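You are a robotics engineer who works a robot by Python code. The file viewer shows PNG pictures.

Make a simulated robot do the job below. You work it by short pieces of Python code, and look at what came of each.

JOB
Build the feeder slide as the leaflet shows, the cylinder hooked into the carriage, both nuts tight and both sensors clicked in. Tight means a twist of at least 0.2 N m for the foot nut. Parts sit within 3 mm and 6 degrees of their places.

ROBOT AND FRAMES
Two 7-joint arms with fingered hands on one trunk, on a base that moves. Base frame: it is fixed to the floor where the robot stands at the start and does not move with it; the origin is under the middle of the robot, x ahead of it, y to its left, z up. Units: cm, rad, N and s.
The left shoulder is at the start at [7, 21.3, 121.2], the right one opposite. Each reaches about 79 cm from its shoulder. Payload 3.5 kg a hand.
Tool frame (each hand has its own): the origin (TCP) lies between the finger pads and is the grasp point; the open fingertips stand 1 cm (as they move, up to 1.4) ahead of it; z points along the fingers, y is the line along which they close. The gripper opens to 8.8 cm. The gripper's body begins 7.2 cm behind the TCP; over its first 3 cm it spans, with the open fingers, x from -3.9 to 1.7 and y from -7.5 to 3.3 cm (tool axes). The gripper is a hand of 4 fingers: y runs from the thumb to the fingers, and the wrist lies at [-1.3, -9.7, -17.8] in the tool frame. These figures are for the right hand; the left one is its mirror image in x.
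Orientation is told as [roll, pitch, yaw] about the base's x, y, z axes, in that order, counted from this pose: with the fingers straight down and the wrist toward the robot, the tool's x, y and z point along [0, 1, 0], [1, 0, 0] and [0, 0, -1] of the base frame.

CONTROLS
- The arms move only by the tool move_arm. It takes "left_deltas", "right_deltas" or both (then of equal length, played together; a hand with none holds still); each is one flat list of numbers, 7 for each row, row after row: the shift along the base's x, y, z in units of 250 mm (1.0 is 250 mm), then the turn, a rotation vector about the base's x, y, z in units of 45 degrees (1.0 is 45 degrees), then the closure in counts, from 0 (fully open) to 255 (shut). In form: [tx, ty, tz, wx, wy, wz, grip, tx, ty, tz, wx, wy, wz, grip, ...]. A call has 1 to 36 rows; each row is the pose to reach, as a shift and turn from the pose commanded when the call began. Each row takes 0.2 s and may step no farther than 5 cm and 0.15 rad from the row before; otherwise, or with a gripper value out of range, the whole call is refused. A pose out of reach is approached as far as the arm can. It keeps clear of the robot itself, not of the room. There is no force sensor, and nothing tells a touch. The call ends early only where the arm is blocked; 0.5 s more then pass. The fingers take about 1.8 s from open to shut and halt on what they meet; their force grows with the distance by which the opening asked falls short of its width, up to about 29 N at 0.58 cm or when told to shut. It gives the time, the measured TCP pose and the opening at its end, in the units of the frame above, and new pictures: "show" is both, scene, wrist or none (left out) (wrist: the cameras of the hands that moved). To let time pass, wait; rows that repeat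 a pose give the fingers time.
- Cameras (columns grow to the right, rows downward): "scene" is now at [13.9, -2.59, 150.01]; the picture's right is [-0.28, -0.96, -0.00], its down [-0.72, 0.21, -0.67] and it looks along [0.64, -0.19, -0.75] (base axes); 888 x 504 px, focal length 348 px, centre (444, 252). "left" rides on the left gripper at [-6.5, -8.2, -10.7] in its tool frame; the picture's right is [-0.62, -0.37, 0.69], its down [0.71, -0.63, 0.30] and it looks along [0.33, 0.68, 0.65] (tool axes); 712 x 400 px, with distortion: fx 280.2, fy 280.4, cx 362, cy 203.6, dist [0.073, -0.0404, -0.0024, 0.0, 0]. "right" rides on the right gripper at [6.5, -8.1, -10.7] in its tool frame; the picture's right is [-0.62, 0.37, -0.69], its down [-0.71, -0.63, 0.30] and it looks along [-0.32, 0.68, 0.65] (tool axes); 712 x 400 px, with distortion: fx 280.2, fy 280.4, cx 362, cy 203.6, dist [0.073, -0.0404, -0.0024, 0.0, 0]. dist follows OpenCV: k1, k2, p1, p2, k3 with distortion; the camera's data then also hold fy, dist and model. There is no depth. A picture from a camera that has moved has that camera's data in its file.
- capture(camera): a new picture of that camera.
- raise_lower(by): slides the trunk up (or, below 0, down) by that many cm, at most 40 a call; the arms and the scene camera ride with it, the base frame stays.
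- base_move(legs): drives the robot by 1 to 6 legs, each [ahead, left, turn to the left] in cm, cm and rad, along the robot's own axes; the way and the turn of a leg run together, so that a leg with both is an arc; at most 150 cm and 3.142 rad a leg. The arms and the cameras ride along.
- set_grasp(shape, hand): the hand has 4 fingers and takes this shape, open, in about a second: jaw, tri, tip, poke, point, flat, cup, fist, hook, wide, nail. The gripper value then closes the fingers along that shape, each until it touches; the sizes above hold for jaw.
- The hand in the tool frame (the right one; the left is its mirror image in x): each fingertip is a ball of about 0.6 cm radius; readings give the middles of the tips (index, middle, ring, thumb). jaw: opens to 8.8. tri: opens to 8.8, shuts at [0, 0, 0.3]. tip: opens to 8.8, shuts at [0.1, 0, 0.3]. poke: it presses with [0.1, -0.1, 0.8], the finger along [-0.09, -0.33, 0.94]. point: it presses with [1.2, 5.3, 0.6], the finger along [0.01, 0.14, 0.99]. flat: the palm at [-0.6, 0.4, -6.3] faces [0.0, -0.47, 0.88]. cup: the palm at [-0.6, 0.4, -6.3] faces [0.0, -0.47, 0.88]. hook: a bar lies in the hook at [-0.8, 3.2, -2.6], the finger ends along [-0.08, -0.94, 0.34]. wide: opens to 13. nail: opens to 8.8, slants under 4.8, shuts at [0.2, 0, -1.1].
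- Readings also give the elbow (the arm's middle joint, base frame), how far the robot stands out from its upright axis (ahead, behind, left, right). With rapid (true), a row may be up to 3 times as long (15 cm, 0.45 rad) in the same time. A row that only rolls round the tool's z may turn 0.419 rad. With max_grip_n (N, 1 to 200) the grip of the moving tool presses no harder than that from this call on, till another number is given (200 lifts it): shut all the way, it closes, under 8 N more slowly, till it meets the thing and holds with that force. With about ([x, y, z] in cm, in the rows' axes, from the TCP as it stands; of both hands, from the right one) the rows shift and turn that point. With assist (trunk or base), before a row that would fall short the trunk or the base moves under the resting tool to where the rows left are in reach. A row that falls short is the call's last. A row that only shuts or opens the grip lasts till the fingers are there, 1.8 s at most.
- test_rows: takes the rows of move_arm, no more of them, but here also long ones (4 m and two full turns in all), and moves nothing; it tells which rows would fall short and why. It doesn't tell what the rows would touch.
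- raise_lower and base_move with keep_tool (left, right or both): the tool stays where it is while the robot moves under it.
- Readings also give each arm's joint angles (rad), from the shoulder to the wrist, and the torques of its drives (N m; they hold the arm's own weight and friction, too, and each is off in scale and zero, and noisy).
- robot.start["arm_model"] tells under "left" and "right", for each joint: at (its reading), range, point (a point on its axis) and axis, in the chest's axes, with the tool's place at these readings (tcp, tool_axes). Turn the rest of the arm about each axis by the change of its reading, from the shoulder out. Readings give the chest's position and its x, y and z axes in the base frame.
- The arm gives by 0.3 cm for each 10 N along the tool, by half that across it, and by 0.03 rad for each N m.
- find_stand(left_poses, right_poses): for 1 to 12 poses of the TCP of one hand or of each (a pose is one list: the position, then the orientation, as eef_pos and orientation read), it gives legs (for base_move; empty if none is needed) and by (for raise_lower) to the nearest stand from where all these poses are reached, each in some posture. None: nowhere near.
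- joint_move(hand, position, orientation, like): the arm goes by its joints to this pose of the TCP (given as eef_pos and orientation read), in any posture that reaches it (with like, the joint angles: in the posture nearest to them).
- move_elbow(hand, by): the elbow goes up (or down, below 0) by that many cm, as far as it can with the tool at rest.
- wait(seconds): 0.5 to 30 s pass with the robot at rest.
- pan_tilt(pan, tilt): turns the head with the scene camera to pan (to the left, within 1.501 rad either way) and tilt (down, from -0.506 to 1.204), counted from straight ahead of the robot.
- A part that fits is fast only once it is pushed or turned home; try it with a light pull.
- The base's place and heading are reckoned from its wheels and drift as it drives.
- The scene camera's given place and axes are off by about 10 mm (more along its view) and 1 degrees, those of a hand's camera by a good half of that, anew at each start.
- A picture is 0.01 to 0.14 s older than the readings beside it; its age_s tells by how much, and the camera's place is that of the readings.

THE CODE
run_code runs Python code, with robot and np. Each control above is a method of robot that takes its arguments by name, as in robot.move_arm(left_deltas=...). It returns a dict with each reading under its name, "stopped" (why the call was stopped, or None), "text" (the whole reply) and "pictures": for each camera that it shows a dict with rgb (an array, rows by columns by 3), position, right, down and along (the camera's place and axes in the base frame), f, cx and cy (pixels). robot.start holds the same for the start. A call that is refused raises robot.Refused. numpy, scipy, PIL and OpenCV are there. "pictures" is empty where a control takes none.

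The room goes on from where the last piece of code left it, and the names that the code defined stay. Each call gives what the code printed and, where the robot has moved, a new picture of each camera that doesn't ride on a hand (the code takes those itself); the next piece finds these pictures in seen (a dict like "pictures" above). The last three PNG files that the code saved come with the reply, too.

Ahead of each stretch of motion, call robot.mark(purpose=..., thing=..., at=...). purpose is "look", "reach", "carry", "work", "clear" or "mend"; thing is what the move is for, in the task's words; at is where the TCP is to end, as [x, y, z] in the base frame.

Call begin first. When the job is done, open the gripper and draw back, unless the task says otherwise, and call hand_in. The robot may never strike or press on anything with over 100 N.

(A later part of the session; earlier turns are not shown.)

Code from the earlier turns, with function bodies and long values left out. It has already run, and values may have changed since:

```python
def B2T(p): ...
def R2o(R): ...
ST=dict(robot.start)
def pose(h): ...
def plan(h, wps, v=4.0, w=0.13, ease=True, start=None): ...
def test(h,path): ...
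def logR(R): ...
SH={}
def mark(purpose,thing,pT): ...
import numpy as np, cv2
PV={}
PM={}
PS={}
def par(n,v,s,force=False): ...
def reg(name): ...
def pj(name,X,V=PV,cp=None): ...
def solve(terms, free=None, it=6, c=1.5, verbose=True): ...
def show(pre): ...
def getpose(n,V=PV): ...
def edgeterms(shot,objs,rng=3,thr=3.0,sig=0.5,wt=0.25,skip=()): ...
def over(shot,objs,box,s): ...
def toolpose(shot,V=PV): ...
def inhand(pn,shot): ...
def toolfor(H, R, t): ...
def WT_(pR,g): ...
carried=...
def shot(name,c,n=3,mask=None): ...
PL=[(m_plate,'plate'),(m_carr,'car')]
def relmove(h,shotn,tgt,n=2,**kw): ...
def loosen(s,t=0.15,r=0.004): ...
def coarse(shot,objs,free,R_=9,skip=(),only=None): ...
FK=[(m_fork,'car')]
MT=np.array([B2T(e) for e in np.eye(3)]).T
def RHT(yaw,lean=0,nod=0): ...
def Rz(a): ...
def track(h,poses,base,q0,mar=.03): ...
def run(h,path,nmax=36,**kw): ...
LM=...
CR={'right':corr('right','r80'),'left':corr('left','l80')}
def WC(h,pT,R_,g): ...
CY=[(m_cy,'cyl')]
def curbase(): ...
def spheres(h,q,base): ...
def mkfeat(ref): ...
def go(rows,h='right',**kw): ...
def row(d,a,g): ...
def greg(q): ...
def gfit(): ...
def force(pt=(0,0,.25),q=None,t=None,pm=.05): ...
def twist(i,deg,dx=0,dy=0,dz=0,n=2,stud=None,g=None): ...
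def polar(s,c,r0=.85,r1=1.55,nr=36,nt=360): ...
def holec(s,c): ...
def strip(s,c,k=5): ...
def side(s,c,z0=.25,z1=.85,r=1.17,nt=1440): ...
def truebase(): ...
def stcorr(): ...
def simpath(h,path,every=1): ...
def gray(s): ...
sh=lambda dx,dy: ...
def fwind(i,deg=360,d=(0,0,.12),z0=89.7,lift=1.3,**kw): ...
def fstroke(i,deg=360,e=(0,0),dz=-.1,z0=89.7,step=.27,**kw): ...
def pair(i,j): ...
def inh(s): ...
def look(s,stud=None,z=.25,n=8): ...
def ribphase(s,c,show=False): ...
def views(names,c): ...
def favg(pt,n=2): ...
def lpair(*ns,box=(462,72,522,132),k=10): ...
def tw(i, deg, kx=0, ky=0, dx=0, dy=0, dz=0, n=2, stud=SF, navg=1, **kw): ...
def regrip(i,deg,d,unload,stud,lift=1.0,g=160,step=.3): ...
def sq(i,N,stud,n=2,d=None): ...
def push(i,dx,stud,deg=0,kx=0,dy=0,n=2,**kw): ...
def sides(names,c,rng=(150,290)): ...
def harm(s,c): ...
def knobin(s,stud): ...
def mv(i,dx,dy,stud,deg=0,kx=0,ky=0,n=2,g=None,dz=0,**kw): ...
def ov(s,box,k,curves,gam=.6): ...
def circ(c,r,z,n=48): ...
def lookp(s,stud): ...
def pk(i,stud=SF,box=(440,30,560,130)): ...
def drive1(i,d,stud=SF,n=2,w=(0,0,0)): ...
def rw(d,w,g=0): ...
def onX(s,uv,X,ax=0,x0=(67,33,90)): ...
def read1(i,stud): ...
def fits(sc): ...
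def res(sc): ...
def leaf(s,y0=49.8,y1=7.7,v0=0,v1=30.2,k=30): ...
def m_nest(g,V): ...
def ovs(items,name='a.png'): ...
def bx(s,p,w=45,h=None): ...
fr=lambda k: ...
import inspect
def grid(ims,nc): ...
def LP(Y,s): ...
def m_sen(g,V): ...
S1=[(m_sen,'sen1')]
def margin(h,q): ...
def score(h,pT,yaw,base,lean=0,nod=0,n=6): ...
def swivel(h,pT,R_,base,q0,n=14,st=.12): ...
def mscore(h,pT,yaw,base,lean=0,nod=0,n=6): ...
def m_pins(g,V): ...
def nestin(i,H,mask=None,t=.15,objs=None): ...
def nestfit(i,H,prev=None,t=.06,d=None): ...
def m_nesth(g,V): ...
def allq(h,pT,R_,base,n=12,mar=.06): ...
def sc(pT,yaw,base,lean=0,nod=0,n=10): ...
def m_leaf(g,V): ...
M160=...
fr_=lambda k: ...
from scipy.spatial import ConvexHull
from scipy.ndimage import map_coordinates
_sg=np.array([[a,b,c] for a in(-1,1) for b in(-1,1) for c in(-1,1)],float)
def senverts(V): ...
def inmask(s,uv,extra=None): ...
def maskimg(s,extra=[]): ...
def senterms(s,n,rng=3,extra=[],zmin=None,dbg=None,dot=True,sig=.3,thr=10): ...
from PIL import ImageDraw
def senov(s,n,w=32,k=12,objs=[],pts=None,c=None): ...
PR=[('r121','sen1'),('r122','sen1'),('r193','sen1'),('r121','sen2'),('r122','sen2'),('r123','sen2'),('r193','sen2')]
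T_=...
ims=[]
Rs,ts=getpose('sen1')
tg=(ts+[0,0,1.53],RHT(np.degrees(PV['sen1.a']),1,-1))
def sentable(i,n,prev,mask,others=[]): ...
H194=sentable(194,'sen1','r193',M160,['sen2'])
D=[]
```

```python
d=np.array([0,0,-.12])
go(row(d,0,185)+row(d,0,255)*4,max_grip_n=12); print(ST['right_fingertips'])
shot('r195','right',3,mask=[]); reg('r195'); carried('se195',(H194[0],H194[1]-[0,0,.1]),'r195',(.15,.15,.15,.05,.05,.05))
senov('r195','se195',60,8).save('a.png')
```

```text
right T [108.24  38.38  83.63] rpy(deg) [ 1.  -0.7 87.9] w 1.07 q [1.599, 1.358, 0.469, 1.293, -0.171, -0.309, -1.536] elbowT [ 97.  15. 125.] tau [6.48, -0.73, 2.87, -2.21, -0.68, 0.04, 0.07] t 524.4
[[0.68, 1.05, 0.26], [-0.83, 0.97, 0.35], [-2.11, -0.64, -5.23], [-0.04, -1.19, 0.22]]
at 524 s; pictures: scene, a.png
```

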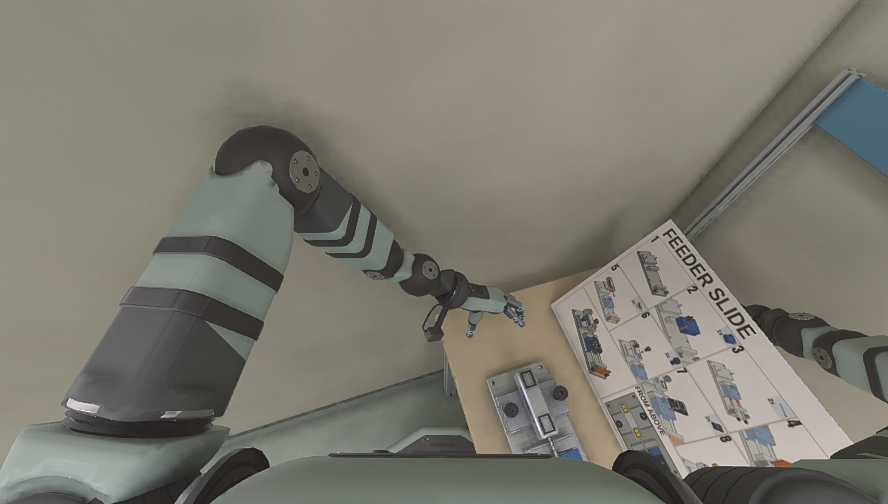

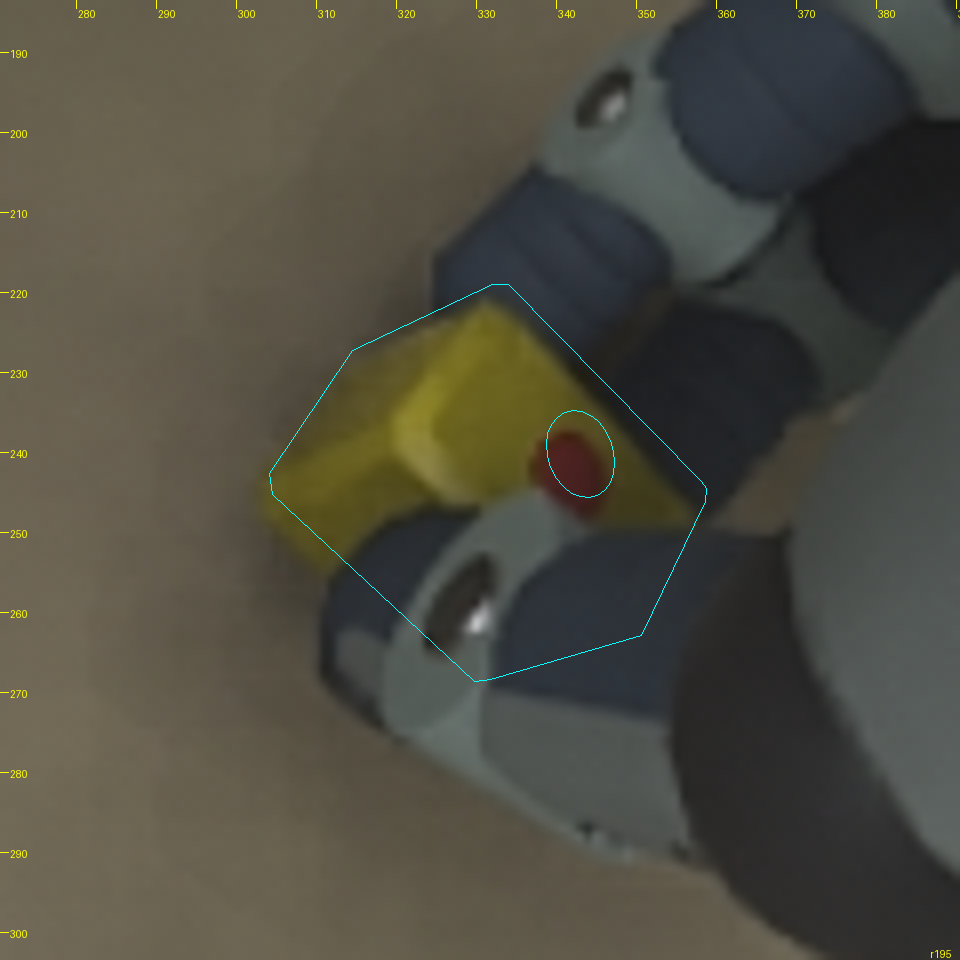

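```python
SM=[[(308,268),(309,256),(316,249),(324,245),(333,245),(338,243),(343,247),(346,248),(370,248),(370,235),(712,100),(712,400),(400,300),(345,292),(318,278)]]
SH['r195']['mask']=SM
for rg in (4,3,2,1.5): solve(senterms('r195','se195',rg),free=lambda k:k.startswith('se195.'),it=2,verbose=False)
H195=inhand('se195','r195'); print(H195[1].round(2),np.degrees(logR(H195[0]@H194[0].T)).round(1))
D=[]; senterms('r195','se195',1.5,dbg=D); senov('r195','se195',40,10,pts=D).save('a.png')
Ry,ty=getpose('cyl'); SB=ty+Ry@[0,PV['Z.sy'],PV['Z.bh']]; SA=ty+Ry@[0,-PV['Z.sy'],PV['Z.bh']]; print(SA,SB,np.degrees(PV['cyl.a']))
RS180=Ry@Rz(np.pi)
ph,Rh=toolfor(H195,RS180,SB+[0,0,1.4]); print(ph,np.degrees(R2o(Rh)))
def armgap(path):
    ql=np.array(ST['left_joint angles']); SL=spheres('left',ql,curbase()); q=np.array(ST['right_joint angles']); out=[]
    for p_,R_,g in path:
        q,e=track('right',[(B2T(p_),MT@R_)],curbase(),q)[0]; S_=spheres('right',q,curbase())
        out.append(round(float((np.linalg.norm(S_[:,None,:3]-SL[None,:,:3],axis=2)-S_[:,None,3]-SL[None,:,3]).min()),1))
    return out
p0=B2T(pose('right')[0]); R00=MT@pose('right')[1]; CR['right']=stcorr()
wps=[WT_((p0+[0,0,2.5],R00),255),WC('right',[108.3,37.2,97],RHT(87,3),255),WC('right',[106.3,37.4,106.5],RHT(88,2),255),WC('right',[101.5,38,113.3],RHT(95,1),255),WC('right',[93,38.5,113.5],RHT(118),255),WC('right',[83,38,107],RHT(152),255),WC('right',[73,36.3,98],RHT(175),255),WC('right',ph,Rh,255)]
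path=plan('right',wps,v=3.8); print(len(path)); q=simpath('right',path,2); print(armgap(path)); r=test('right',path)
```

```text
[-0.05 -0.19  1.51] [ 0.4 -0.   2.4]
[67.91453224 27.62227315 89.51337218] [67.9105686  35.21421351 89.51905846] 0.02992570064566291
[67.75734883 35.18373706 92.43592083] [   0.95134543   -1.4201942  -178.0477578 ]
24
0 [108.2  38.4  85.6] [ 1.71  1.39  0.45  1.32 -0.07 -0.32 -1.57] 0.0 [ 97.  14. 126.] {'panel': (4.8, 1), 'wedge': (2.9, 6), 'wall': (3.1, 2)} 39.1
2 [108.2  38.6  92.9] [ 2.24  1.63  0.5   1.44  0.57 -0.28 -1.87] 0.02 [ 97.   8. 125.] {'panel': (3.9, 6), 'wedge': (4.8, 6), 'wall': (2.7, 2)} 39.2
4 [107.9  38.9 100.1] [ 2.36  1.71  0.78  1.49  0.98 -0.21 -1.95] 0.01 [ 96.   7. 124.] {'panel': (3.7, 6), 'wedge': (8.1, 6), 'wall': (2.8, 2)} 39.1
6 [106.   38.9 107.1] [ 2.44  1.72  0.99  1.59  1.26 -0.14 -1.9 ] 0.0 [ 96.   7. 125.] {'panel': (8.0, 7), 'wedge': (11.0, 7), 'wall': (4.8, 2)} 37.2
8 [101.8  39.4 113.4] [ 2.37  1.66  1.25  1.72  1.44 -0.2  -1.81] 0.01 [ 96.   8. 127.] {'panel': (6.6, 7), 'wedge': (11.2, 7), 'wall': (8.2, 2)} 33.8
10 [ 96.5  39.7 113.7] [ 2.33  1.65  1.28  1.86  1.43 -0.31 -1.86] 0.0 [ 97.   8. 127.] {'panel': (5.4, 7), 'wedge': (9.6, 7), 'wall': (11.5, 2)} 30.7
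12 [ 91.5  39.8 113.6] [ 2.33  1.62  1.27  1.97  1.4  -0.43 -1.93] 0.0 [ 97.   9. 128.] {'panel': (5.9, 7), 'wedge': (9.4, 7), 'wall': (14.6, 2)} 28.2
14 [ 87.5  39.6 111.2] [ 2.28  1.59  1.2   2.05  1.31 -0.5  -2.04] 0.0 [ 97.   9. 128.] {'panel': (6.1, 7), 'wedge': (7.9, 7), 'wall': (14.9, 0)} 26.9
16 [ 83.3  39.2 107.6] [ 2.19  1.53  1.12  2.13  1.18 -0.52 -2.17] 0.0 [ 97.  11. 128.] {'panel': (7.4, 7), 'wedge': (7.7, 7), 'wall': (14.6, 0)} 25.1
18 [ 78.2  38.3 103.3] [ 2.07  1.43  1.02  2.23  1.   -0.46 -2.24] 0.0 [ 97.  13. 129.] {'panel': (9.3, 7), 'wedge': (11.3, 7), 'wall': (14.3, 0)} 20.0
20 [72.8 37.2 98.1] [ 1.9   1.25  0.93  2.27  0.8  -0.34 -2.33] 0.0 [ 97.  19. 130.] {'panel': (11.2, 7), 'wedge': (12.5, 6), 'wall': (14.4, 0)} 15.0
22 [68.5 36.2 93.6] [ 1.72  1.07  0.9   2.25  0.64 -0.23 -2.37] 0.0 [ 96.  24. 128.] {'panel': (11.6, 1), 'wedge': (13.4, 2), 'wall': (15.3, 0)} 12.4
23 [67.6 36.  92.6] [ 1.69  1.04  0.89  2.24  0.61 -0.21 -2.38] 0.0 [ 96.  25. 128.] {'panel': (11.2, 1), 'wedge': (13.3, 1), 'wall': (15.6, 0)} 12.0
[31.3, 31.3, 31.3, 31.3, 31.3, 31.3, 31.3, 31.3, 31.3, 31.3, 30.7, 28.2, 26.0, 23.7, 21.2, 18.5, 15.9, 13.0, 9.7, 6.8, 5.1, 4.9, 5.2, 5.3]
every row is in reach
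right fingertips at the last pose, as now bent (base frame): [[74.7, 10.9, 92.4], [75.3, 12.3, 92.4], [77.2, 13.2, 97.9], [77.0, 10.9, 92.5]]
at 524 s; pictures: scene, a.png
```

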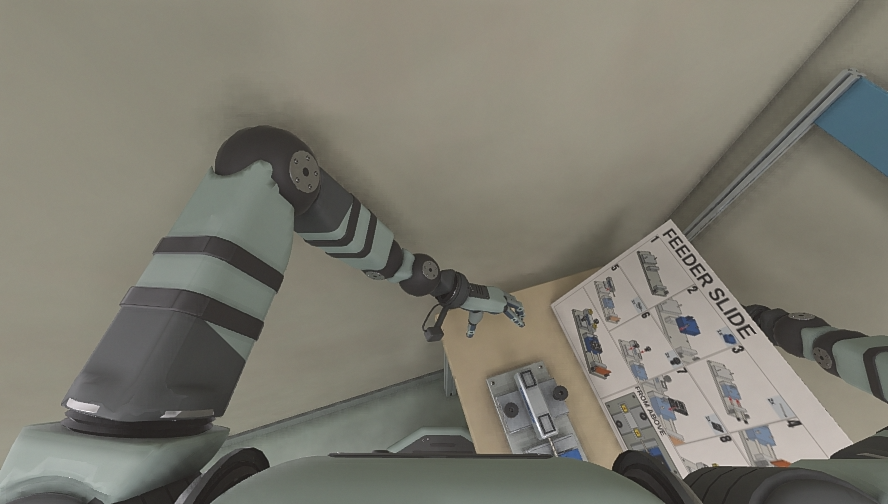

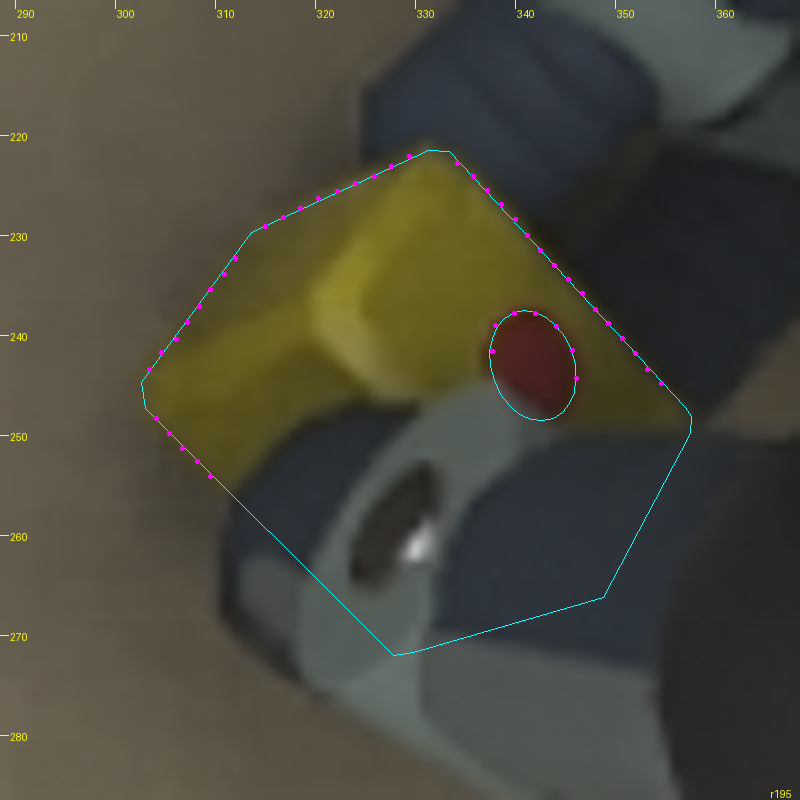

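```python
mark('carry','sensor',ph); run('right',path)
shot('r196','right',3,mask=SM+[[(322,215),(340,190),(400,140),(712,100),(440,220),(372,246),(360,246),(334,219)]]); shot('l196','left',3,mask=LM); reg('r196'); reg('l196')
carried('se196',H195,'r196',(.1,.1,.1,.04,.04,.04))
grid([senov('r196','se196',110,4,PL+CY),senov('l196','se196',110,4,PL+CY)],2).save('a.png')
```

```text
right T [67.81 36.13 92.73] rpy(deg) [   1.1   -1.4 -177.4] w 0.93 q [1.696, 1.068, 0.897, 2.283, 0.634, -0.185, -2.372] elbowT [ 96.  24. 127.] tau [7.96, -0.64, 3.25, 2.3, -0.37, -0.43, 0.0] t 530.4
at 530 s; pictures: scene, a.png
```

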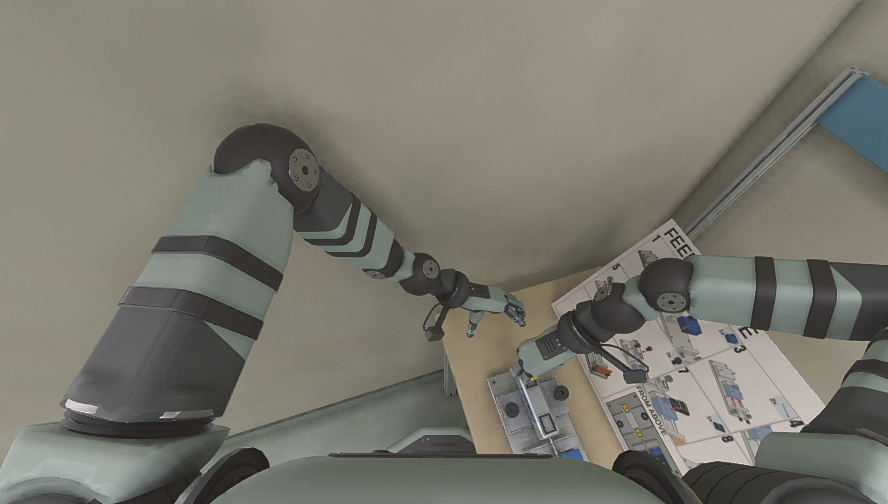

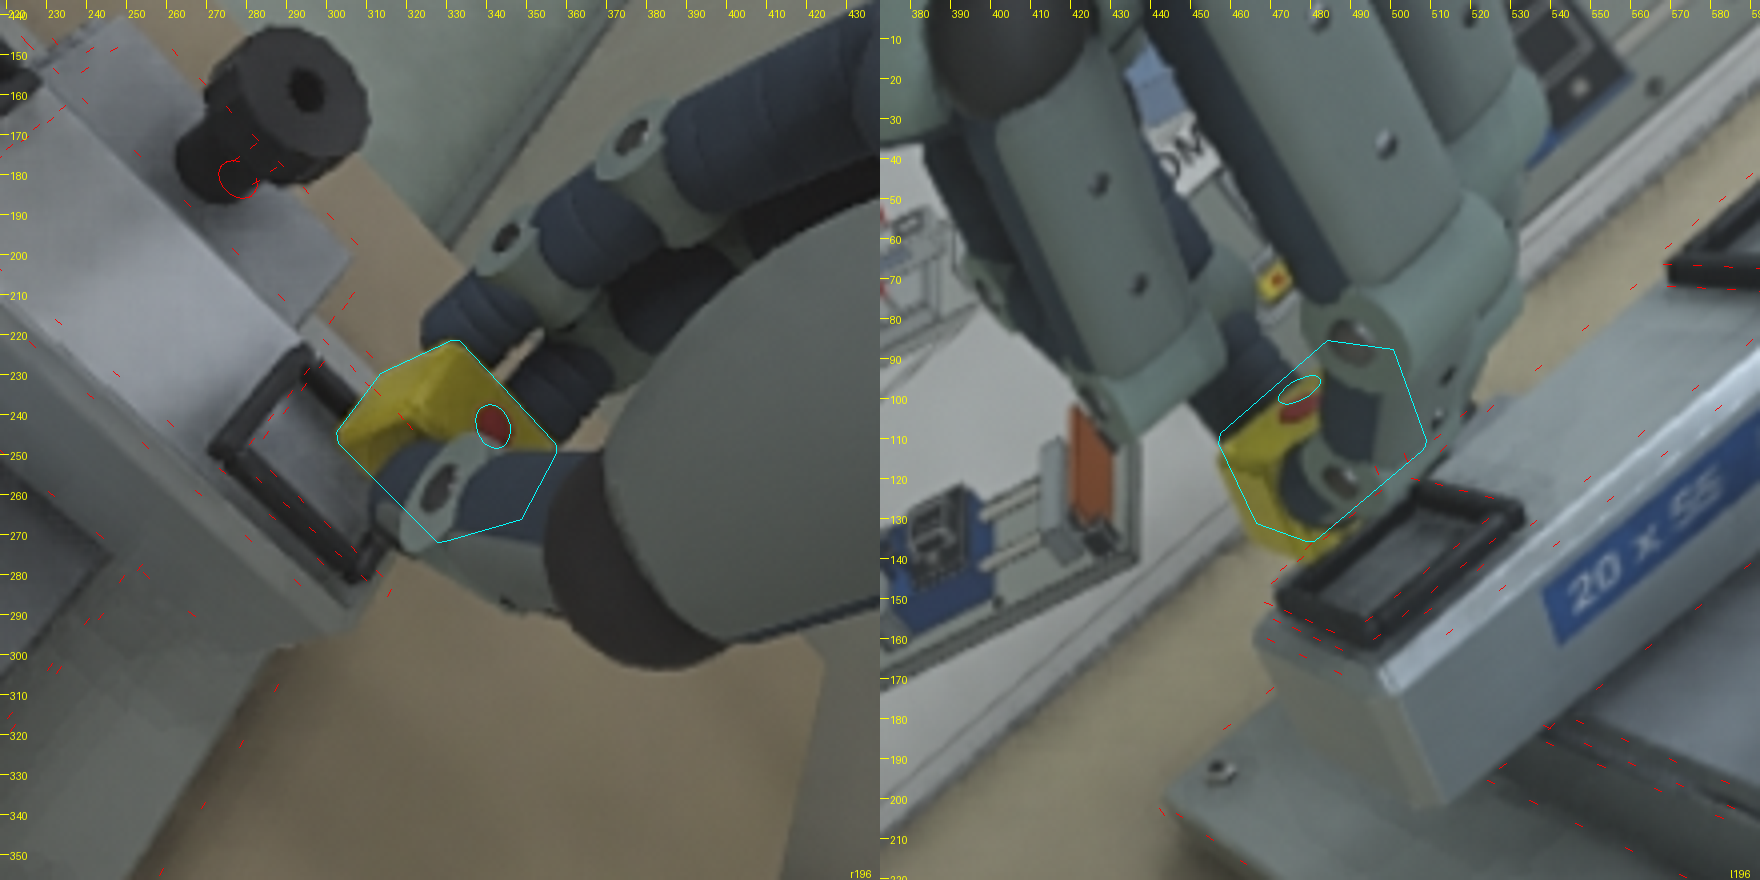

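```python
for k,v,s_ in (('ow',1.03,.05),('ol',1.43,.05),('iw',.73,.06),('il',1.13,.06),('h',.37,.05),('c',.05,.02)): par('K.'+k,v,s_,True)
def frpts(V,sy):
    K=lambda k:V['K.'+k]; c=K('c'); out=[]
    for a in (-1,1):
        for b in (-1,1):
            out+=[[a*K('ow'),b*(K('ol')-c),0],[a*(K('ow')-c),b*K('ol'),0],[a*K('ow'),b*(K('ol')-c),K('h')-c],[a*(K('ow')-c),b*K('ol'),K('h')-c],[a*(K('ow')-c),b*(K('ol')-c),K('h')]]
    for z in (0,K('h')-c/2):
        for a,b in ((-1,-1),(1,-1),(1,1),(-1,1)): out.append([a*K('iw'),b*K('il'),z])
    R_,t_=getpose('cyl',V); return (np.array(out)+[0,sy*V['Z.sy'],V['Z.bh']])@R_.T+t_
def frterms(s,sy,rng=2,occ=[],dbg=None,sig=.3,thr=7):
    a=SH[s]['rgb'].astype(float); L_=-a.mean(2); M_=maskimg(s)
    for n in occ:
        R_,t_=getpose(n); u=pj(s,senverts(PV)@R_.T+t_); m=np.zeros_like(M_); cv2.fillPoly(m,[u[ConvexHull(u).vertices].round().astype(np.int32)],1); M_|=cv2.dilate(m,np.ones((3,3),np.uint8))
    X=frpts(PV,sy); uv=pj(s,X); hv=ConvexHull(uv[:20]).vertices; cen=uv[:20].mean(0); T=[]
    def find(p,nr):
        ts=np.arange(-rng-2.5,rng+2.51,.25); P_=p+ts[:,None]*nr
        if P_.min()<1 or P_[:,0].max()>M_.shape[1]-2 or P_[:,1].max()>M_.shape[0]-2: return
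        if M_[P_[:,1].round().astype(int),P_[:,0].round().astype(int)][np.abs(ts)<2.1].any(): return
        pr=map_coordinates(L_,[P_[:,1],P_[:,0]],order=1); g=pr[:-8]-pr[8:]; g[np.abs(ts[4:-4])>rng]=-9; k=g.argmax()
        if g[k]<thr: return
        lo,hi=max(k-3,0),min(k+11,len(ts)-1); mid=(pr[lo]+pr[hi])/2; seg=pr[lo:hi+1]; w=np.where((seg[:-1]>=mid)&(seg[1:]<mid))[0]
        if not len(w): return
        w=w[np.abs(w+lo-k-4).argmin()]; return p+(ts[lo+w]+.25*(seg[w]-mid)/(seg[w]-seg[w+1]))*nr
    E_=[(i,j,1,None) for i,j in zip(hv,np.roll(hv,-1))]+[(20+k,20+(k+1)%4,-1,uv[24:28]) for k in range(4)]+[(24+k,24+(k+1)%4,-1,uv[20:24]) for k in range(4)]
    for i,j,sn,poly in E_:
        L=np.linalg.norm(uv[j]-uv[i])
        if L<5: continue
        d=(uv[j]-uv[i])/L; nr=np.array([d[1],-d[0]]); cc_=cen if poly is None else uv[(i//4)*4:(i//4)*4+4].mean(0); nr*=sn*np.sign(nr@(uv[i]-cc_))
        for f in np.arange(1.5,L-1.4,2.)/L:
            p=uv[i]+(uv[j]-uv[i])*f
            if poly is not None and cv2.pointPolygonTest(poly.astype(np.float32),(float(p[0]),float(p[1])),True)<.7: continue
            e=find(p,nr)
            if e is not None: T.append((i,j,f,e,nr))
    if not T: return []
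    I=np.array([t[0] for t in T]); J=np.array([t[1] for t in T]); F=np.array([t[2] for t in T])[:,None]; E=np.array([t[3] for t in T]); N=np.array([t[4] for t in T])
    def fn(V): X=frpts(V,sy); return ((pj(s,X[I]*(1-F)+X[J]*F,V)-E)*N).sum(1)/sig
    fn.w=.4
    if dbg is not None: dbg+=list(E)
    return [fn]
def frov(s,sy,n=None,w=40,k=10,pts=None):
    c=frpts(PV,sy).mean(0)+[0,0,.5 if n else 0]; b=bx(s,c,w); im=senov(s,n,w,k,pts=pts,c=c) if n else over(s,[],b,k); d=ImageDraw.Draw(im); uv=pj(s,frpts(PV,sy)); hv=ConvexHull(uv[:20]).vertices
    f=lambda u:((u[0]-b[0]+.5)*k,(u[1]-b[1]+.5)*k)
    for ix in (list(hv),[20,21,22,23],[24,25,26,27]): d.line([f(uv[i]) for i in ix+[ix[0]]],fill=(255,60,60))
    if not n:
        for p in pts or []: x,y=f(p); d.ellipse([x-2,y-2,x+2,y+2],fill=(255,0,255))
    return im
FL196=[[(380,0),(540,0),(540,40),(532,85),(521,105),(510,118),(492,132),(480,133),(470,122),(472,113),(482,107),(481,90),(470,100),(457,111),(430,114),(380,50)]]
SH['l196']['mask']=LM+FL196
W=PL+CY+FK
loosen('l196',.2,.005)
for k in range(3): PV[f'l196.t{k}']=PV[f'l192.t{k}']; PV[f'l196.r{k}']=PV[f'l192.r{k}']
loosen('r196',.3,.006)
m0=SH['r196']['mask']; SH['r196']['mask']=m0+[[(299,245),(313,227),(333,218),(360,248),(312,260)]]
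for s in ('r196','l196'):
    fr_=lambda k:k.startswith(s+'.'); print(coarse(s,W,fr_,R_=8))
    for rg in (3,2,1.5): solve(edgeterms(s,W,rg)+frterms(s,1,rg)+frterms(s,-1,rg),free=fr_,it=2,verbose=False)
    show(s)
SH['r196']['mask']=m0
SS=['r180','r183','l183','l192','r196','l196']
for rg in (2,1.5):
    T_=sum([edgeterms(s,W,rg)+frterms(s,1,rg,['se196'] if s=='r196' else [])+frterms(s,-1,rg) for s in SS],[])
    solve(T_,free=lambda k:k.startswith(tuple(s+'.' for s in SS)+('K.',)),it=2)
show('K.')
ims=[]
for s,sy in (('r196',1),('l196',1),('r180',-1),('l192',1)): D=[]; frterms(s,sy,1.5,['se196'] if s=='r196' else [],dbg=D); ims.append(frov(s,sy,None,45,9,D))
grid(ims,2).save('a.png')
```

```text
[-8. -3.]
r196.t0=-0.17(0.01) r196.r0=0.0022(0.0013) r196.t1=0.37(0.01) r196.r1=-0.0074(0.0017) r196.t2=0.16(0.01) r196.r2=0.0022(0.0009)
[3.  1.5]
l196.t0=0.20(0.03) l196.r0=-0.0067(0.0011) l196.t1=0.16(0.01) l196.r1=0.0020(0.0021) l196.t2=-0.01(0.03) l196.r2=-0.0073(0.0013)
n 2818 median|r| 0.78 rms 2.51
n 2800 median|r| 0.69 rms 1.82
K.ow=1.03(0.00) K.ol=1.43(0.00) K.iw=0.75(0.00) K.il=1.14(0.00) K.h=0.41(0.01) K.c=0.05(0.01)
at 530 s; pictures: a.png
```

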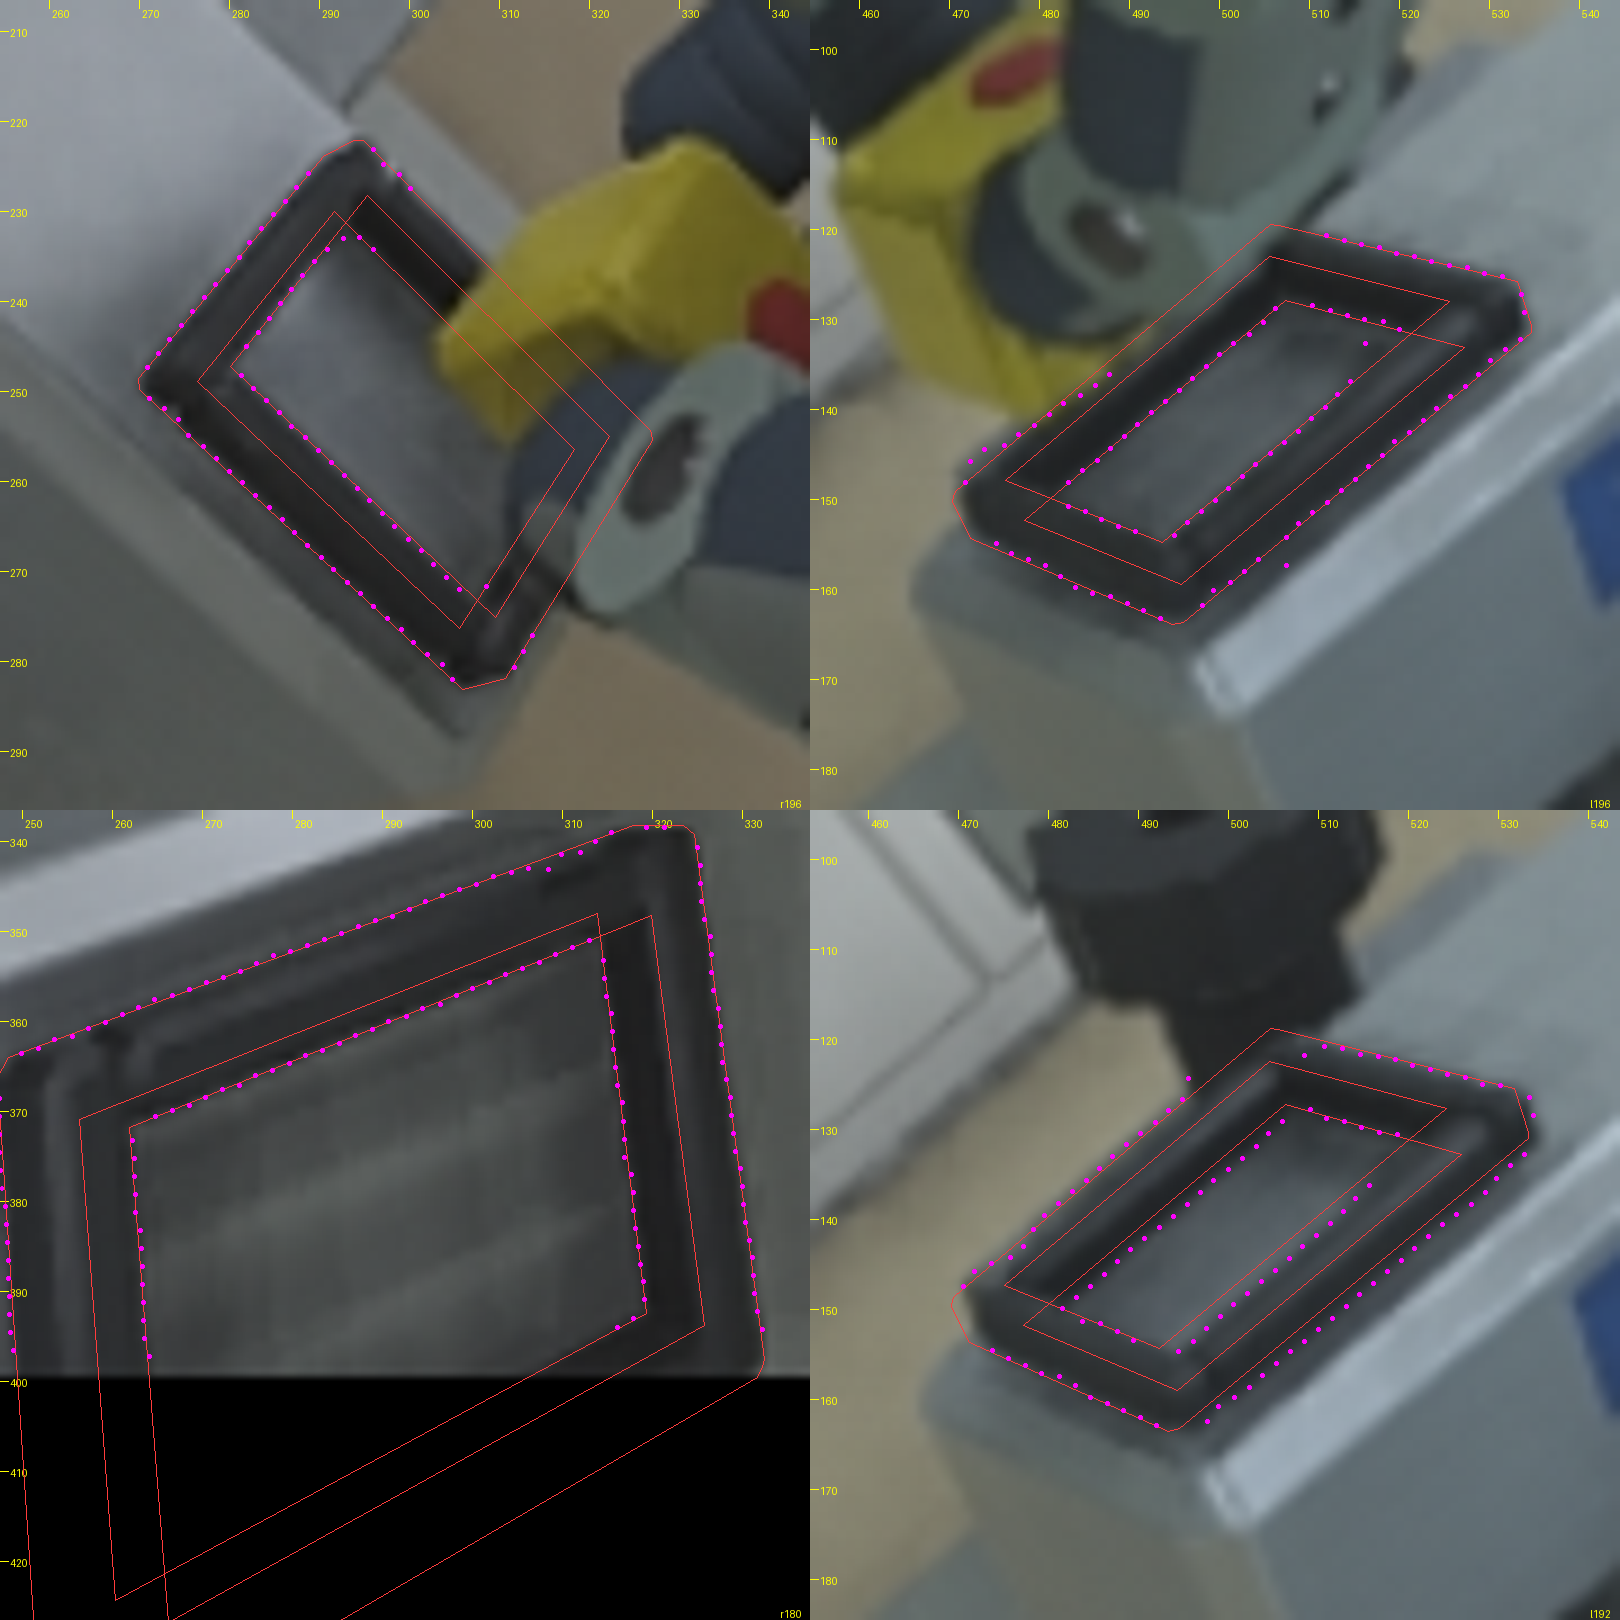

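```python
def senfit(i,H,sy,seat,Rtar,fl,rm,prev=None,d=None,zmin=None,t=.08,refit=True,useL=True,view=True):
    r_,l_,n_=f'r{i}',f'l{i}',f'se{i}'
    if r_ not in SH: shot(r_,'right',3,mask=rm); shot(l_,'left',3,mask=LM+fl)
    W=PL+CY+FK
    if prev:
        loosen(r_,.3,.006); loosen(l_,.2,.005)
        for s,p in ((r_,f'r{prev}'),(l_,f'l{prev}')):
            for k in range(3): PV[f'{s}.t{k}']=PV[f'{p}.t{k}']; PV[f'{s}.r{k}']=PV[f'{p}.r{k}']
            Rp,op=toolpose(p); Rt,ot=toolpose(s); w=logR(Rp@Rt.T); dd=(d if s==r_ else np.zeros(3))
            for k in range(3):
                PV[f'{s}.t{k}']+=(op+dd-ot)[k]
                if s==l_ or np.linalg.norm(w)<.012: PV[f'{s}.r{k}']+=w[k]
        carried(n_,H,r_,(t,t,t,.04,.04,.04))
        for s in (r_,l_):
            fr_=lambda k:k.startswith(s+'.'); R_,t_=getpose(n_); u=pj(s,senverts(PV)@R_.T+t_); m0=SH[s]['mask']; SH[s]['mask']=m0+[[tuple(x) for x in u[ConvexHull(u).vertices].round().astype(int).tolist()]]
            coarse(s,W,fr_,R_=4)
            for rg in (3,2,1.5,1.5): solve(edgeterms(s,W,rg)+frterms(s,1,rg)+frterms(s,-1,rg),free=fr_,it=2,verbose=False)
            SH[s]['mask']=m0
    carried(n_,H,r_,(t,t,t,.04,.04,.04)); shots=[r_,l_] if useL else [r_]
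    for rg in (3,2,1.5,1.5): solve(sum([senterms(s,n_,rg,zmin=zmin) for s in shots],[]),free=lambda k:k.startswith(n_+'.'),it=2,verbose=False)
    Rn,tn=getpose(n_); H2=inhand(n_,r_); Ry=getpose('cyl')[0]
    print('in hand',H2[1].round(3),np.degrees(logR(H2[0]@H[0].T)).round(1),'| sensor-seat',(Ry.T@(tn-seat)).round(3),'top',(Ry.T@(tn+Rn[:,2]*1.7-seat)-[0,0,1.7]).round(3),'rot',np.degrees(logR(Rn@Rtar.T)).round(1),'tcp',(toolpose(r_)[1]-seat).round(3))
    if view:
        ims=[]
        for s in (r_,l_): D=[]; senterms(s,n_,1.5,dbg=D,zmin=zmin); ims.append(frov(s,sy,n_,48,10,D))
        grid(ims,2).save('a.png')
    return H2
RM196=SH['r196']['mask']=SM+[[(340,190),(400,140),(712,100),(440,220),(372,246),(366,236)]]
FL196=[[(380,0),(540,0),(540,40),(532,85),(521,105),(510,118),(492,132),(480,133),(471,124),(472,113),(483,108),(482,90),(480,70),(430,100),(380,50)]]
SH['l196']['mask']=LM+FL196
H196=senfit(196,H195,1,SB,RS180,FL196,RM196)
```

```text
in hand [-0.114 -0.154  1.612] [ 2.1  0.1 -0.3] | sensor-seat [0.024 0.42  1.651] top [-0.039  0.42   1.65 ] rot [-0.  -2.1  0. ] tcp [-0.086  0.326  3.268]
at 530 s; pictures: a.png
```

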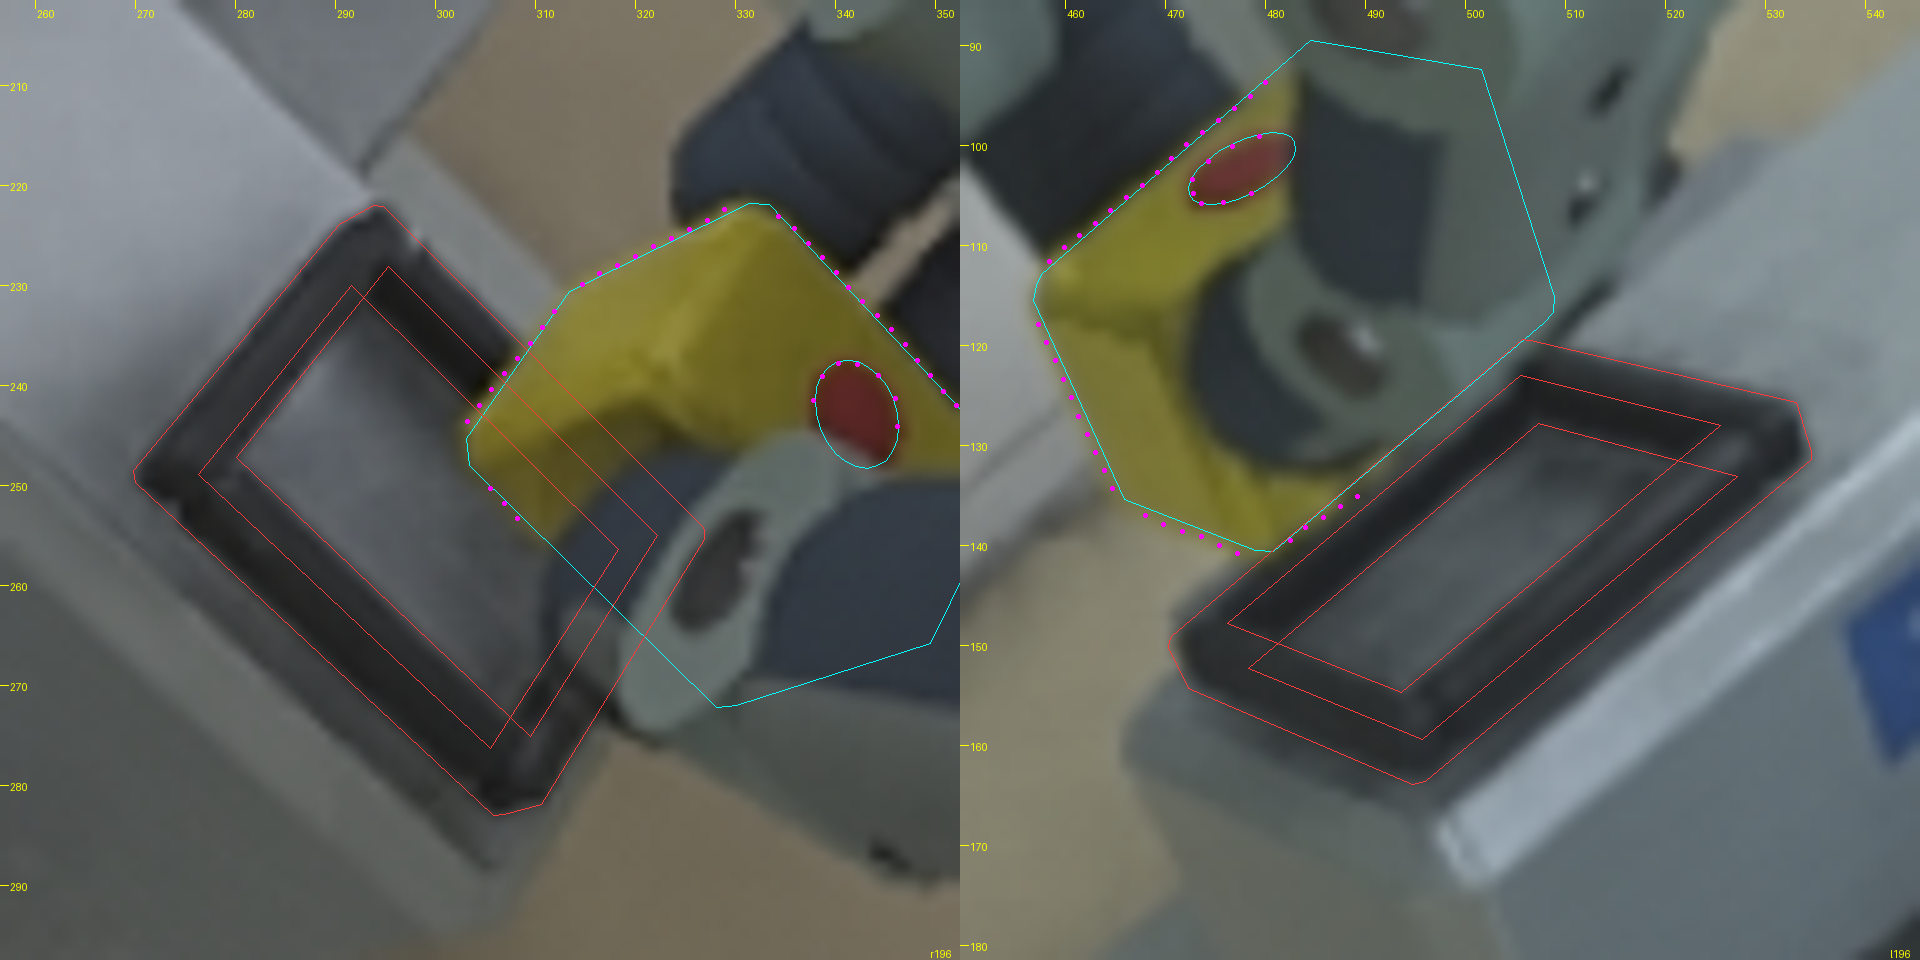

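```python
for rg in (1.5,1.5):
    T_=sum([senterms(s,n,rg) for s,n in (('r196','se196'),('l196','se196'),('r194','sen1'),('r193','sen1'))],[])
    solve(T_,free=lambda k:k.startswith(('Q.','se196.','r194.','r193.')),it=3,verbose=False)
show('Q.')
H196=senfit(196,inhand('se196','r196'),1,SB,RS180,FL196,RM196,view=False)
tg=toolfor(H196,RS180,SB+[0,0,.6]); Rt,ot=toolpose('r196'); d=tg[0]-ot; w=logR(tg[1]@Rt.T); print(d,np.degrees(w))
mark('carry','sensor',tg[0]); go(rw(d*[.8,.8,.4],w*.7,255)+rw(d,w,255))
shot('r197','right',3,mask=RM196); shot('l197','left',3,mask=LM+[[(x+9,y+15) for x,y in FL196[0]]])
H197=senfit(197,H196,1,SB,RS180,None,None,prev=196,d=d,zmin=.0)
```

```text
Q.hw=0.66(0.01) Q.hl=1.07(0.01) Q.h=1.73(0.02) Q.dr=0.28(0.01) Q.c=0.09(0.02) Q.dh=0.04(0.01)
in hand [-0.131 -0.152  1.629] [ 0.1 -0.   0.1] | sensor-seat [0.021 0.436 1.633] top [-0.034  0.421  1.632] rot [ 0.5 -1.9 -0.9] tcp [-0.086  0.326  3.268]
[ 0.03287773 -0.42134586 -1.03021468] [-0.50873099  1.85433858  0.87153667]
right T [67.96 35.68 91.72] rpy(deg) [   1.2   -3.5 -176.4] w 0.93 q [1.66, 1.07, 0.88, 2.246, 0.6, -0.22, -2.433] elbowT [ 96.  24. 126.] tau [8.23, -0.2, 3.45, 2.66, -0.47, -0.38, 0.0] t 531.0
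in hand [-0.133 -0.135  1.642] [-0.2 -0.3 -0.1] | sensor-seat [0.028 0.039 0.642] top [0.041 0.026 0.642] rot [0.4 0.4 0.2] tcp [-0.    -0.062  2.292]
at 531 s; pictures: scene, a.png
```

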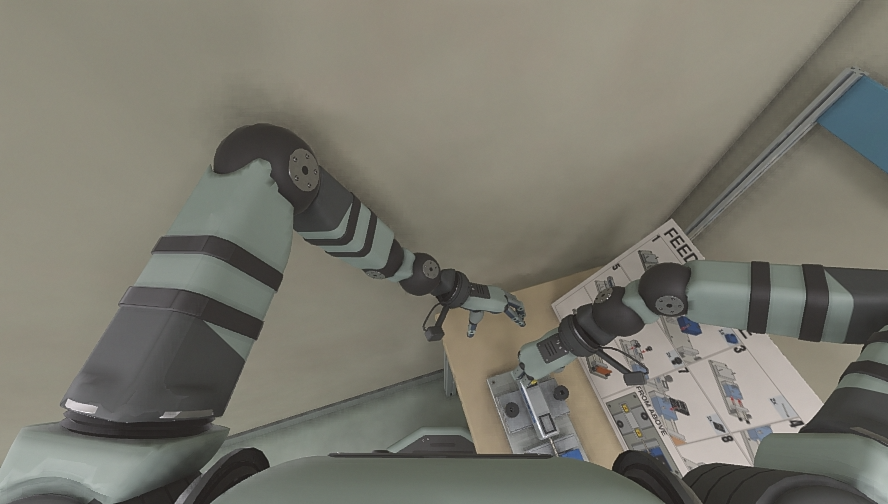

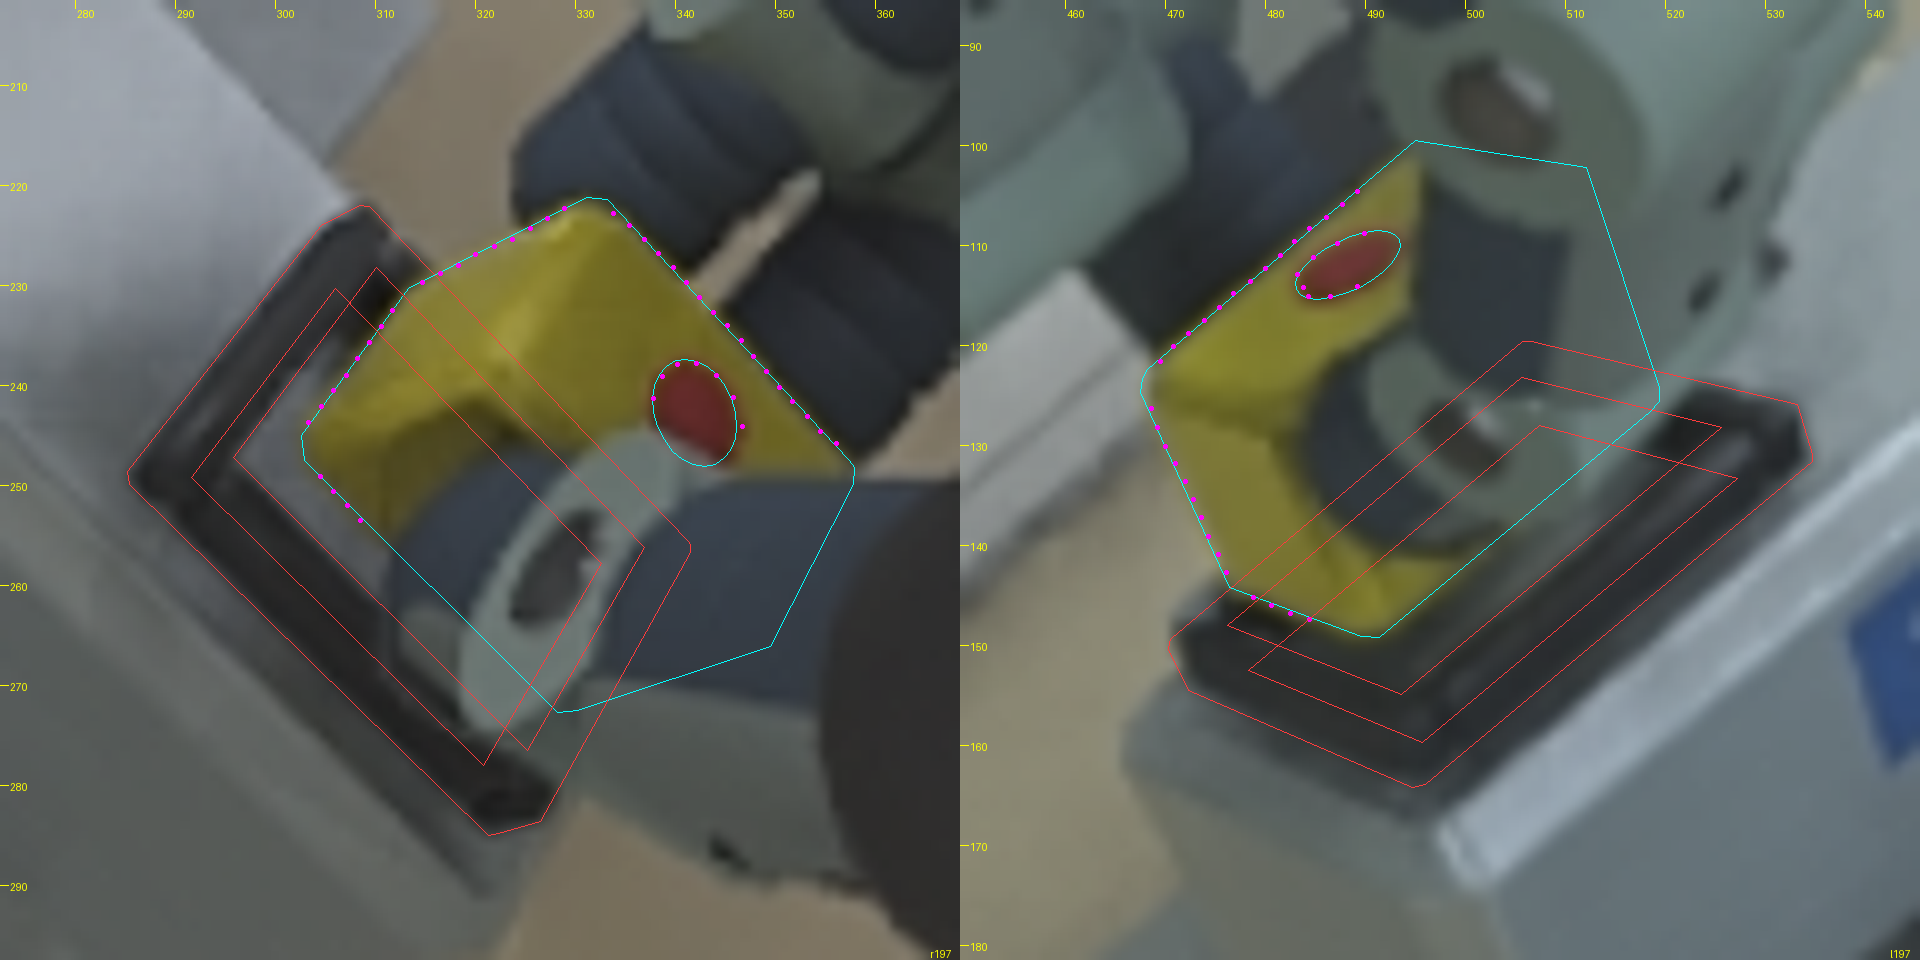

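```python
w0=force(pt=(0,0,1.6))
d=np.array([-.025,-.035,-.85]); go(rw([-.025,-.035,-.2],[0,0,0],255)+rw([-.025,-.035,-.5],[0,0,0],255)+rw(d,[0,0,0],255))
FL198=[[(x+15,y+16) for x,y in FL196[0]]]
shot('r198','right',3,mask=RM196); shot('l198','left',3,mask=LM+FL198)
H198=senfit(198,H197,1,SB,RS180,None,None,prev=197,d=np.array([0,0,-.62]),zmin=.6,t=.12); force(pt=(0,0,1.6)); print(ST['right_fingertips'])
```

```text
dtau [-0.76  0.77 -0.6   1.13 -0.07 -0.12 -0.05] wrench [ 0.31  2.07  2.64 -0.01 -0.01 -0.06] sd [0.38 0.89 1.46 0.1  0.05 0.05]
right T [67.79 35.73 91.11] rpy(deg) [   1.1   -3.4 -176.5] w 0.94 q [1.642, 1.058, 0.873, 2.232, 0.585, -0.209, -2.443] elbowT [ 96.  25. 126.] tau [7.56, -0.75, 2.58, 2.44, -0.05, -0.06, 0.01] t 531.9
in hand [-0.115 -0.196  1.544] [0.6 0.8 0.3] | sensor-seat [-0.007 -0.019  0.019] top [-0.014 -0.011  0.019] rot [-0.3 -0.2 -0. ] tcp [-0.103 -0.109  1.574]
dtau [-1.48  0.13 -1.43  0.85  0.34  0.21 -0.04] wrench [ 0.64  1.95  6.39  0.02 -0.01 -0.03] sd [0.38 0.89 1.47 0.1  0.05 0.05]
[[0.71, 0.89, 0.22], [-0.75, 0.82, 0.3], [-2.21, -0.31, -5.61], [-0.04, -1.19, 0.22]]
at 532 s; pictures: scene, a.png
```

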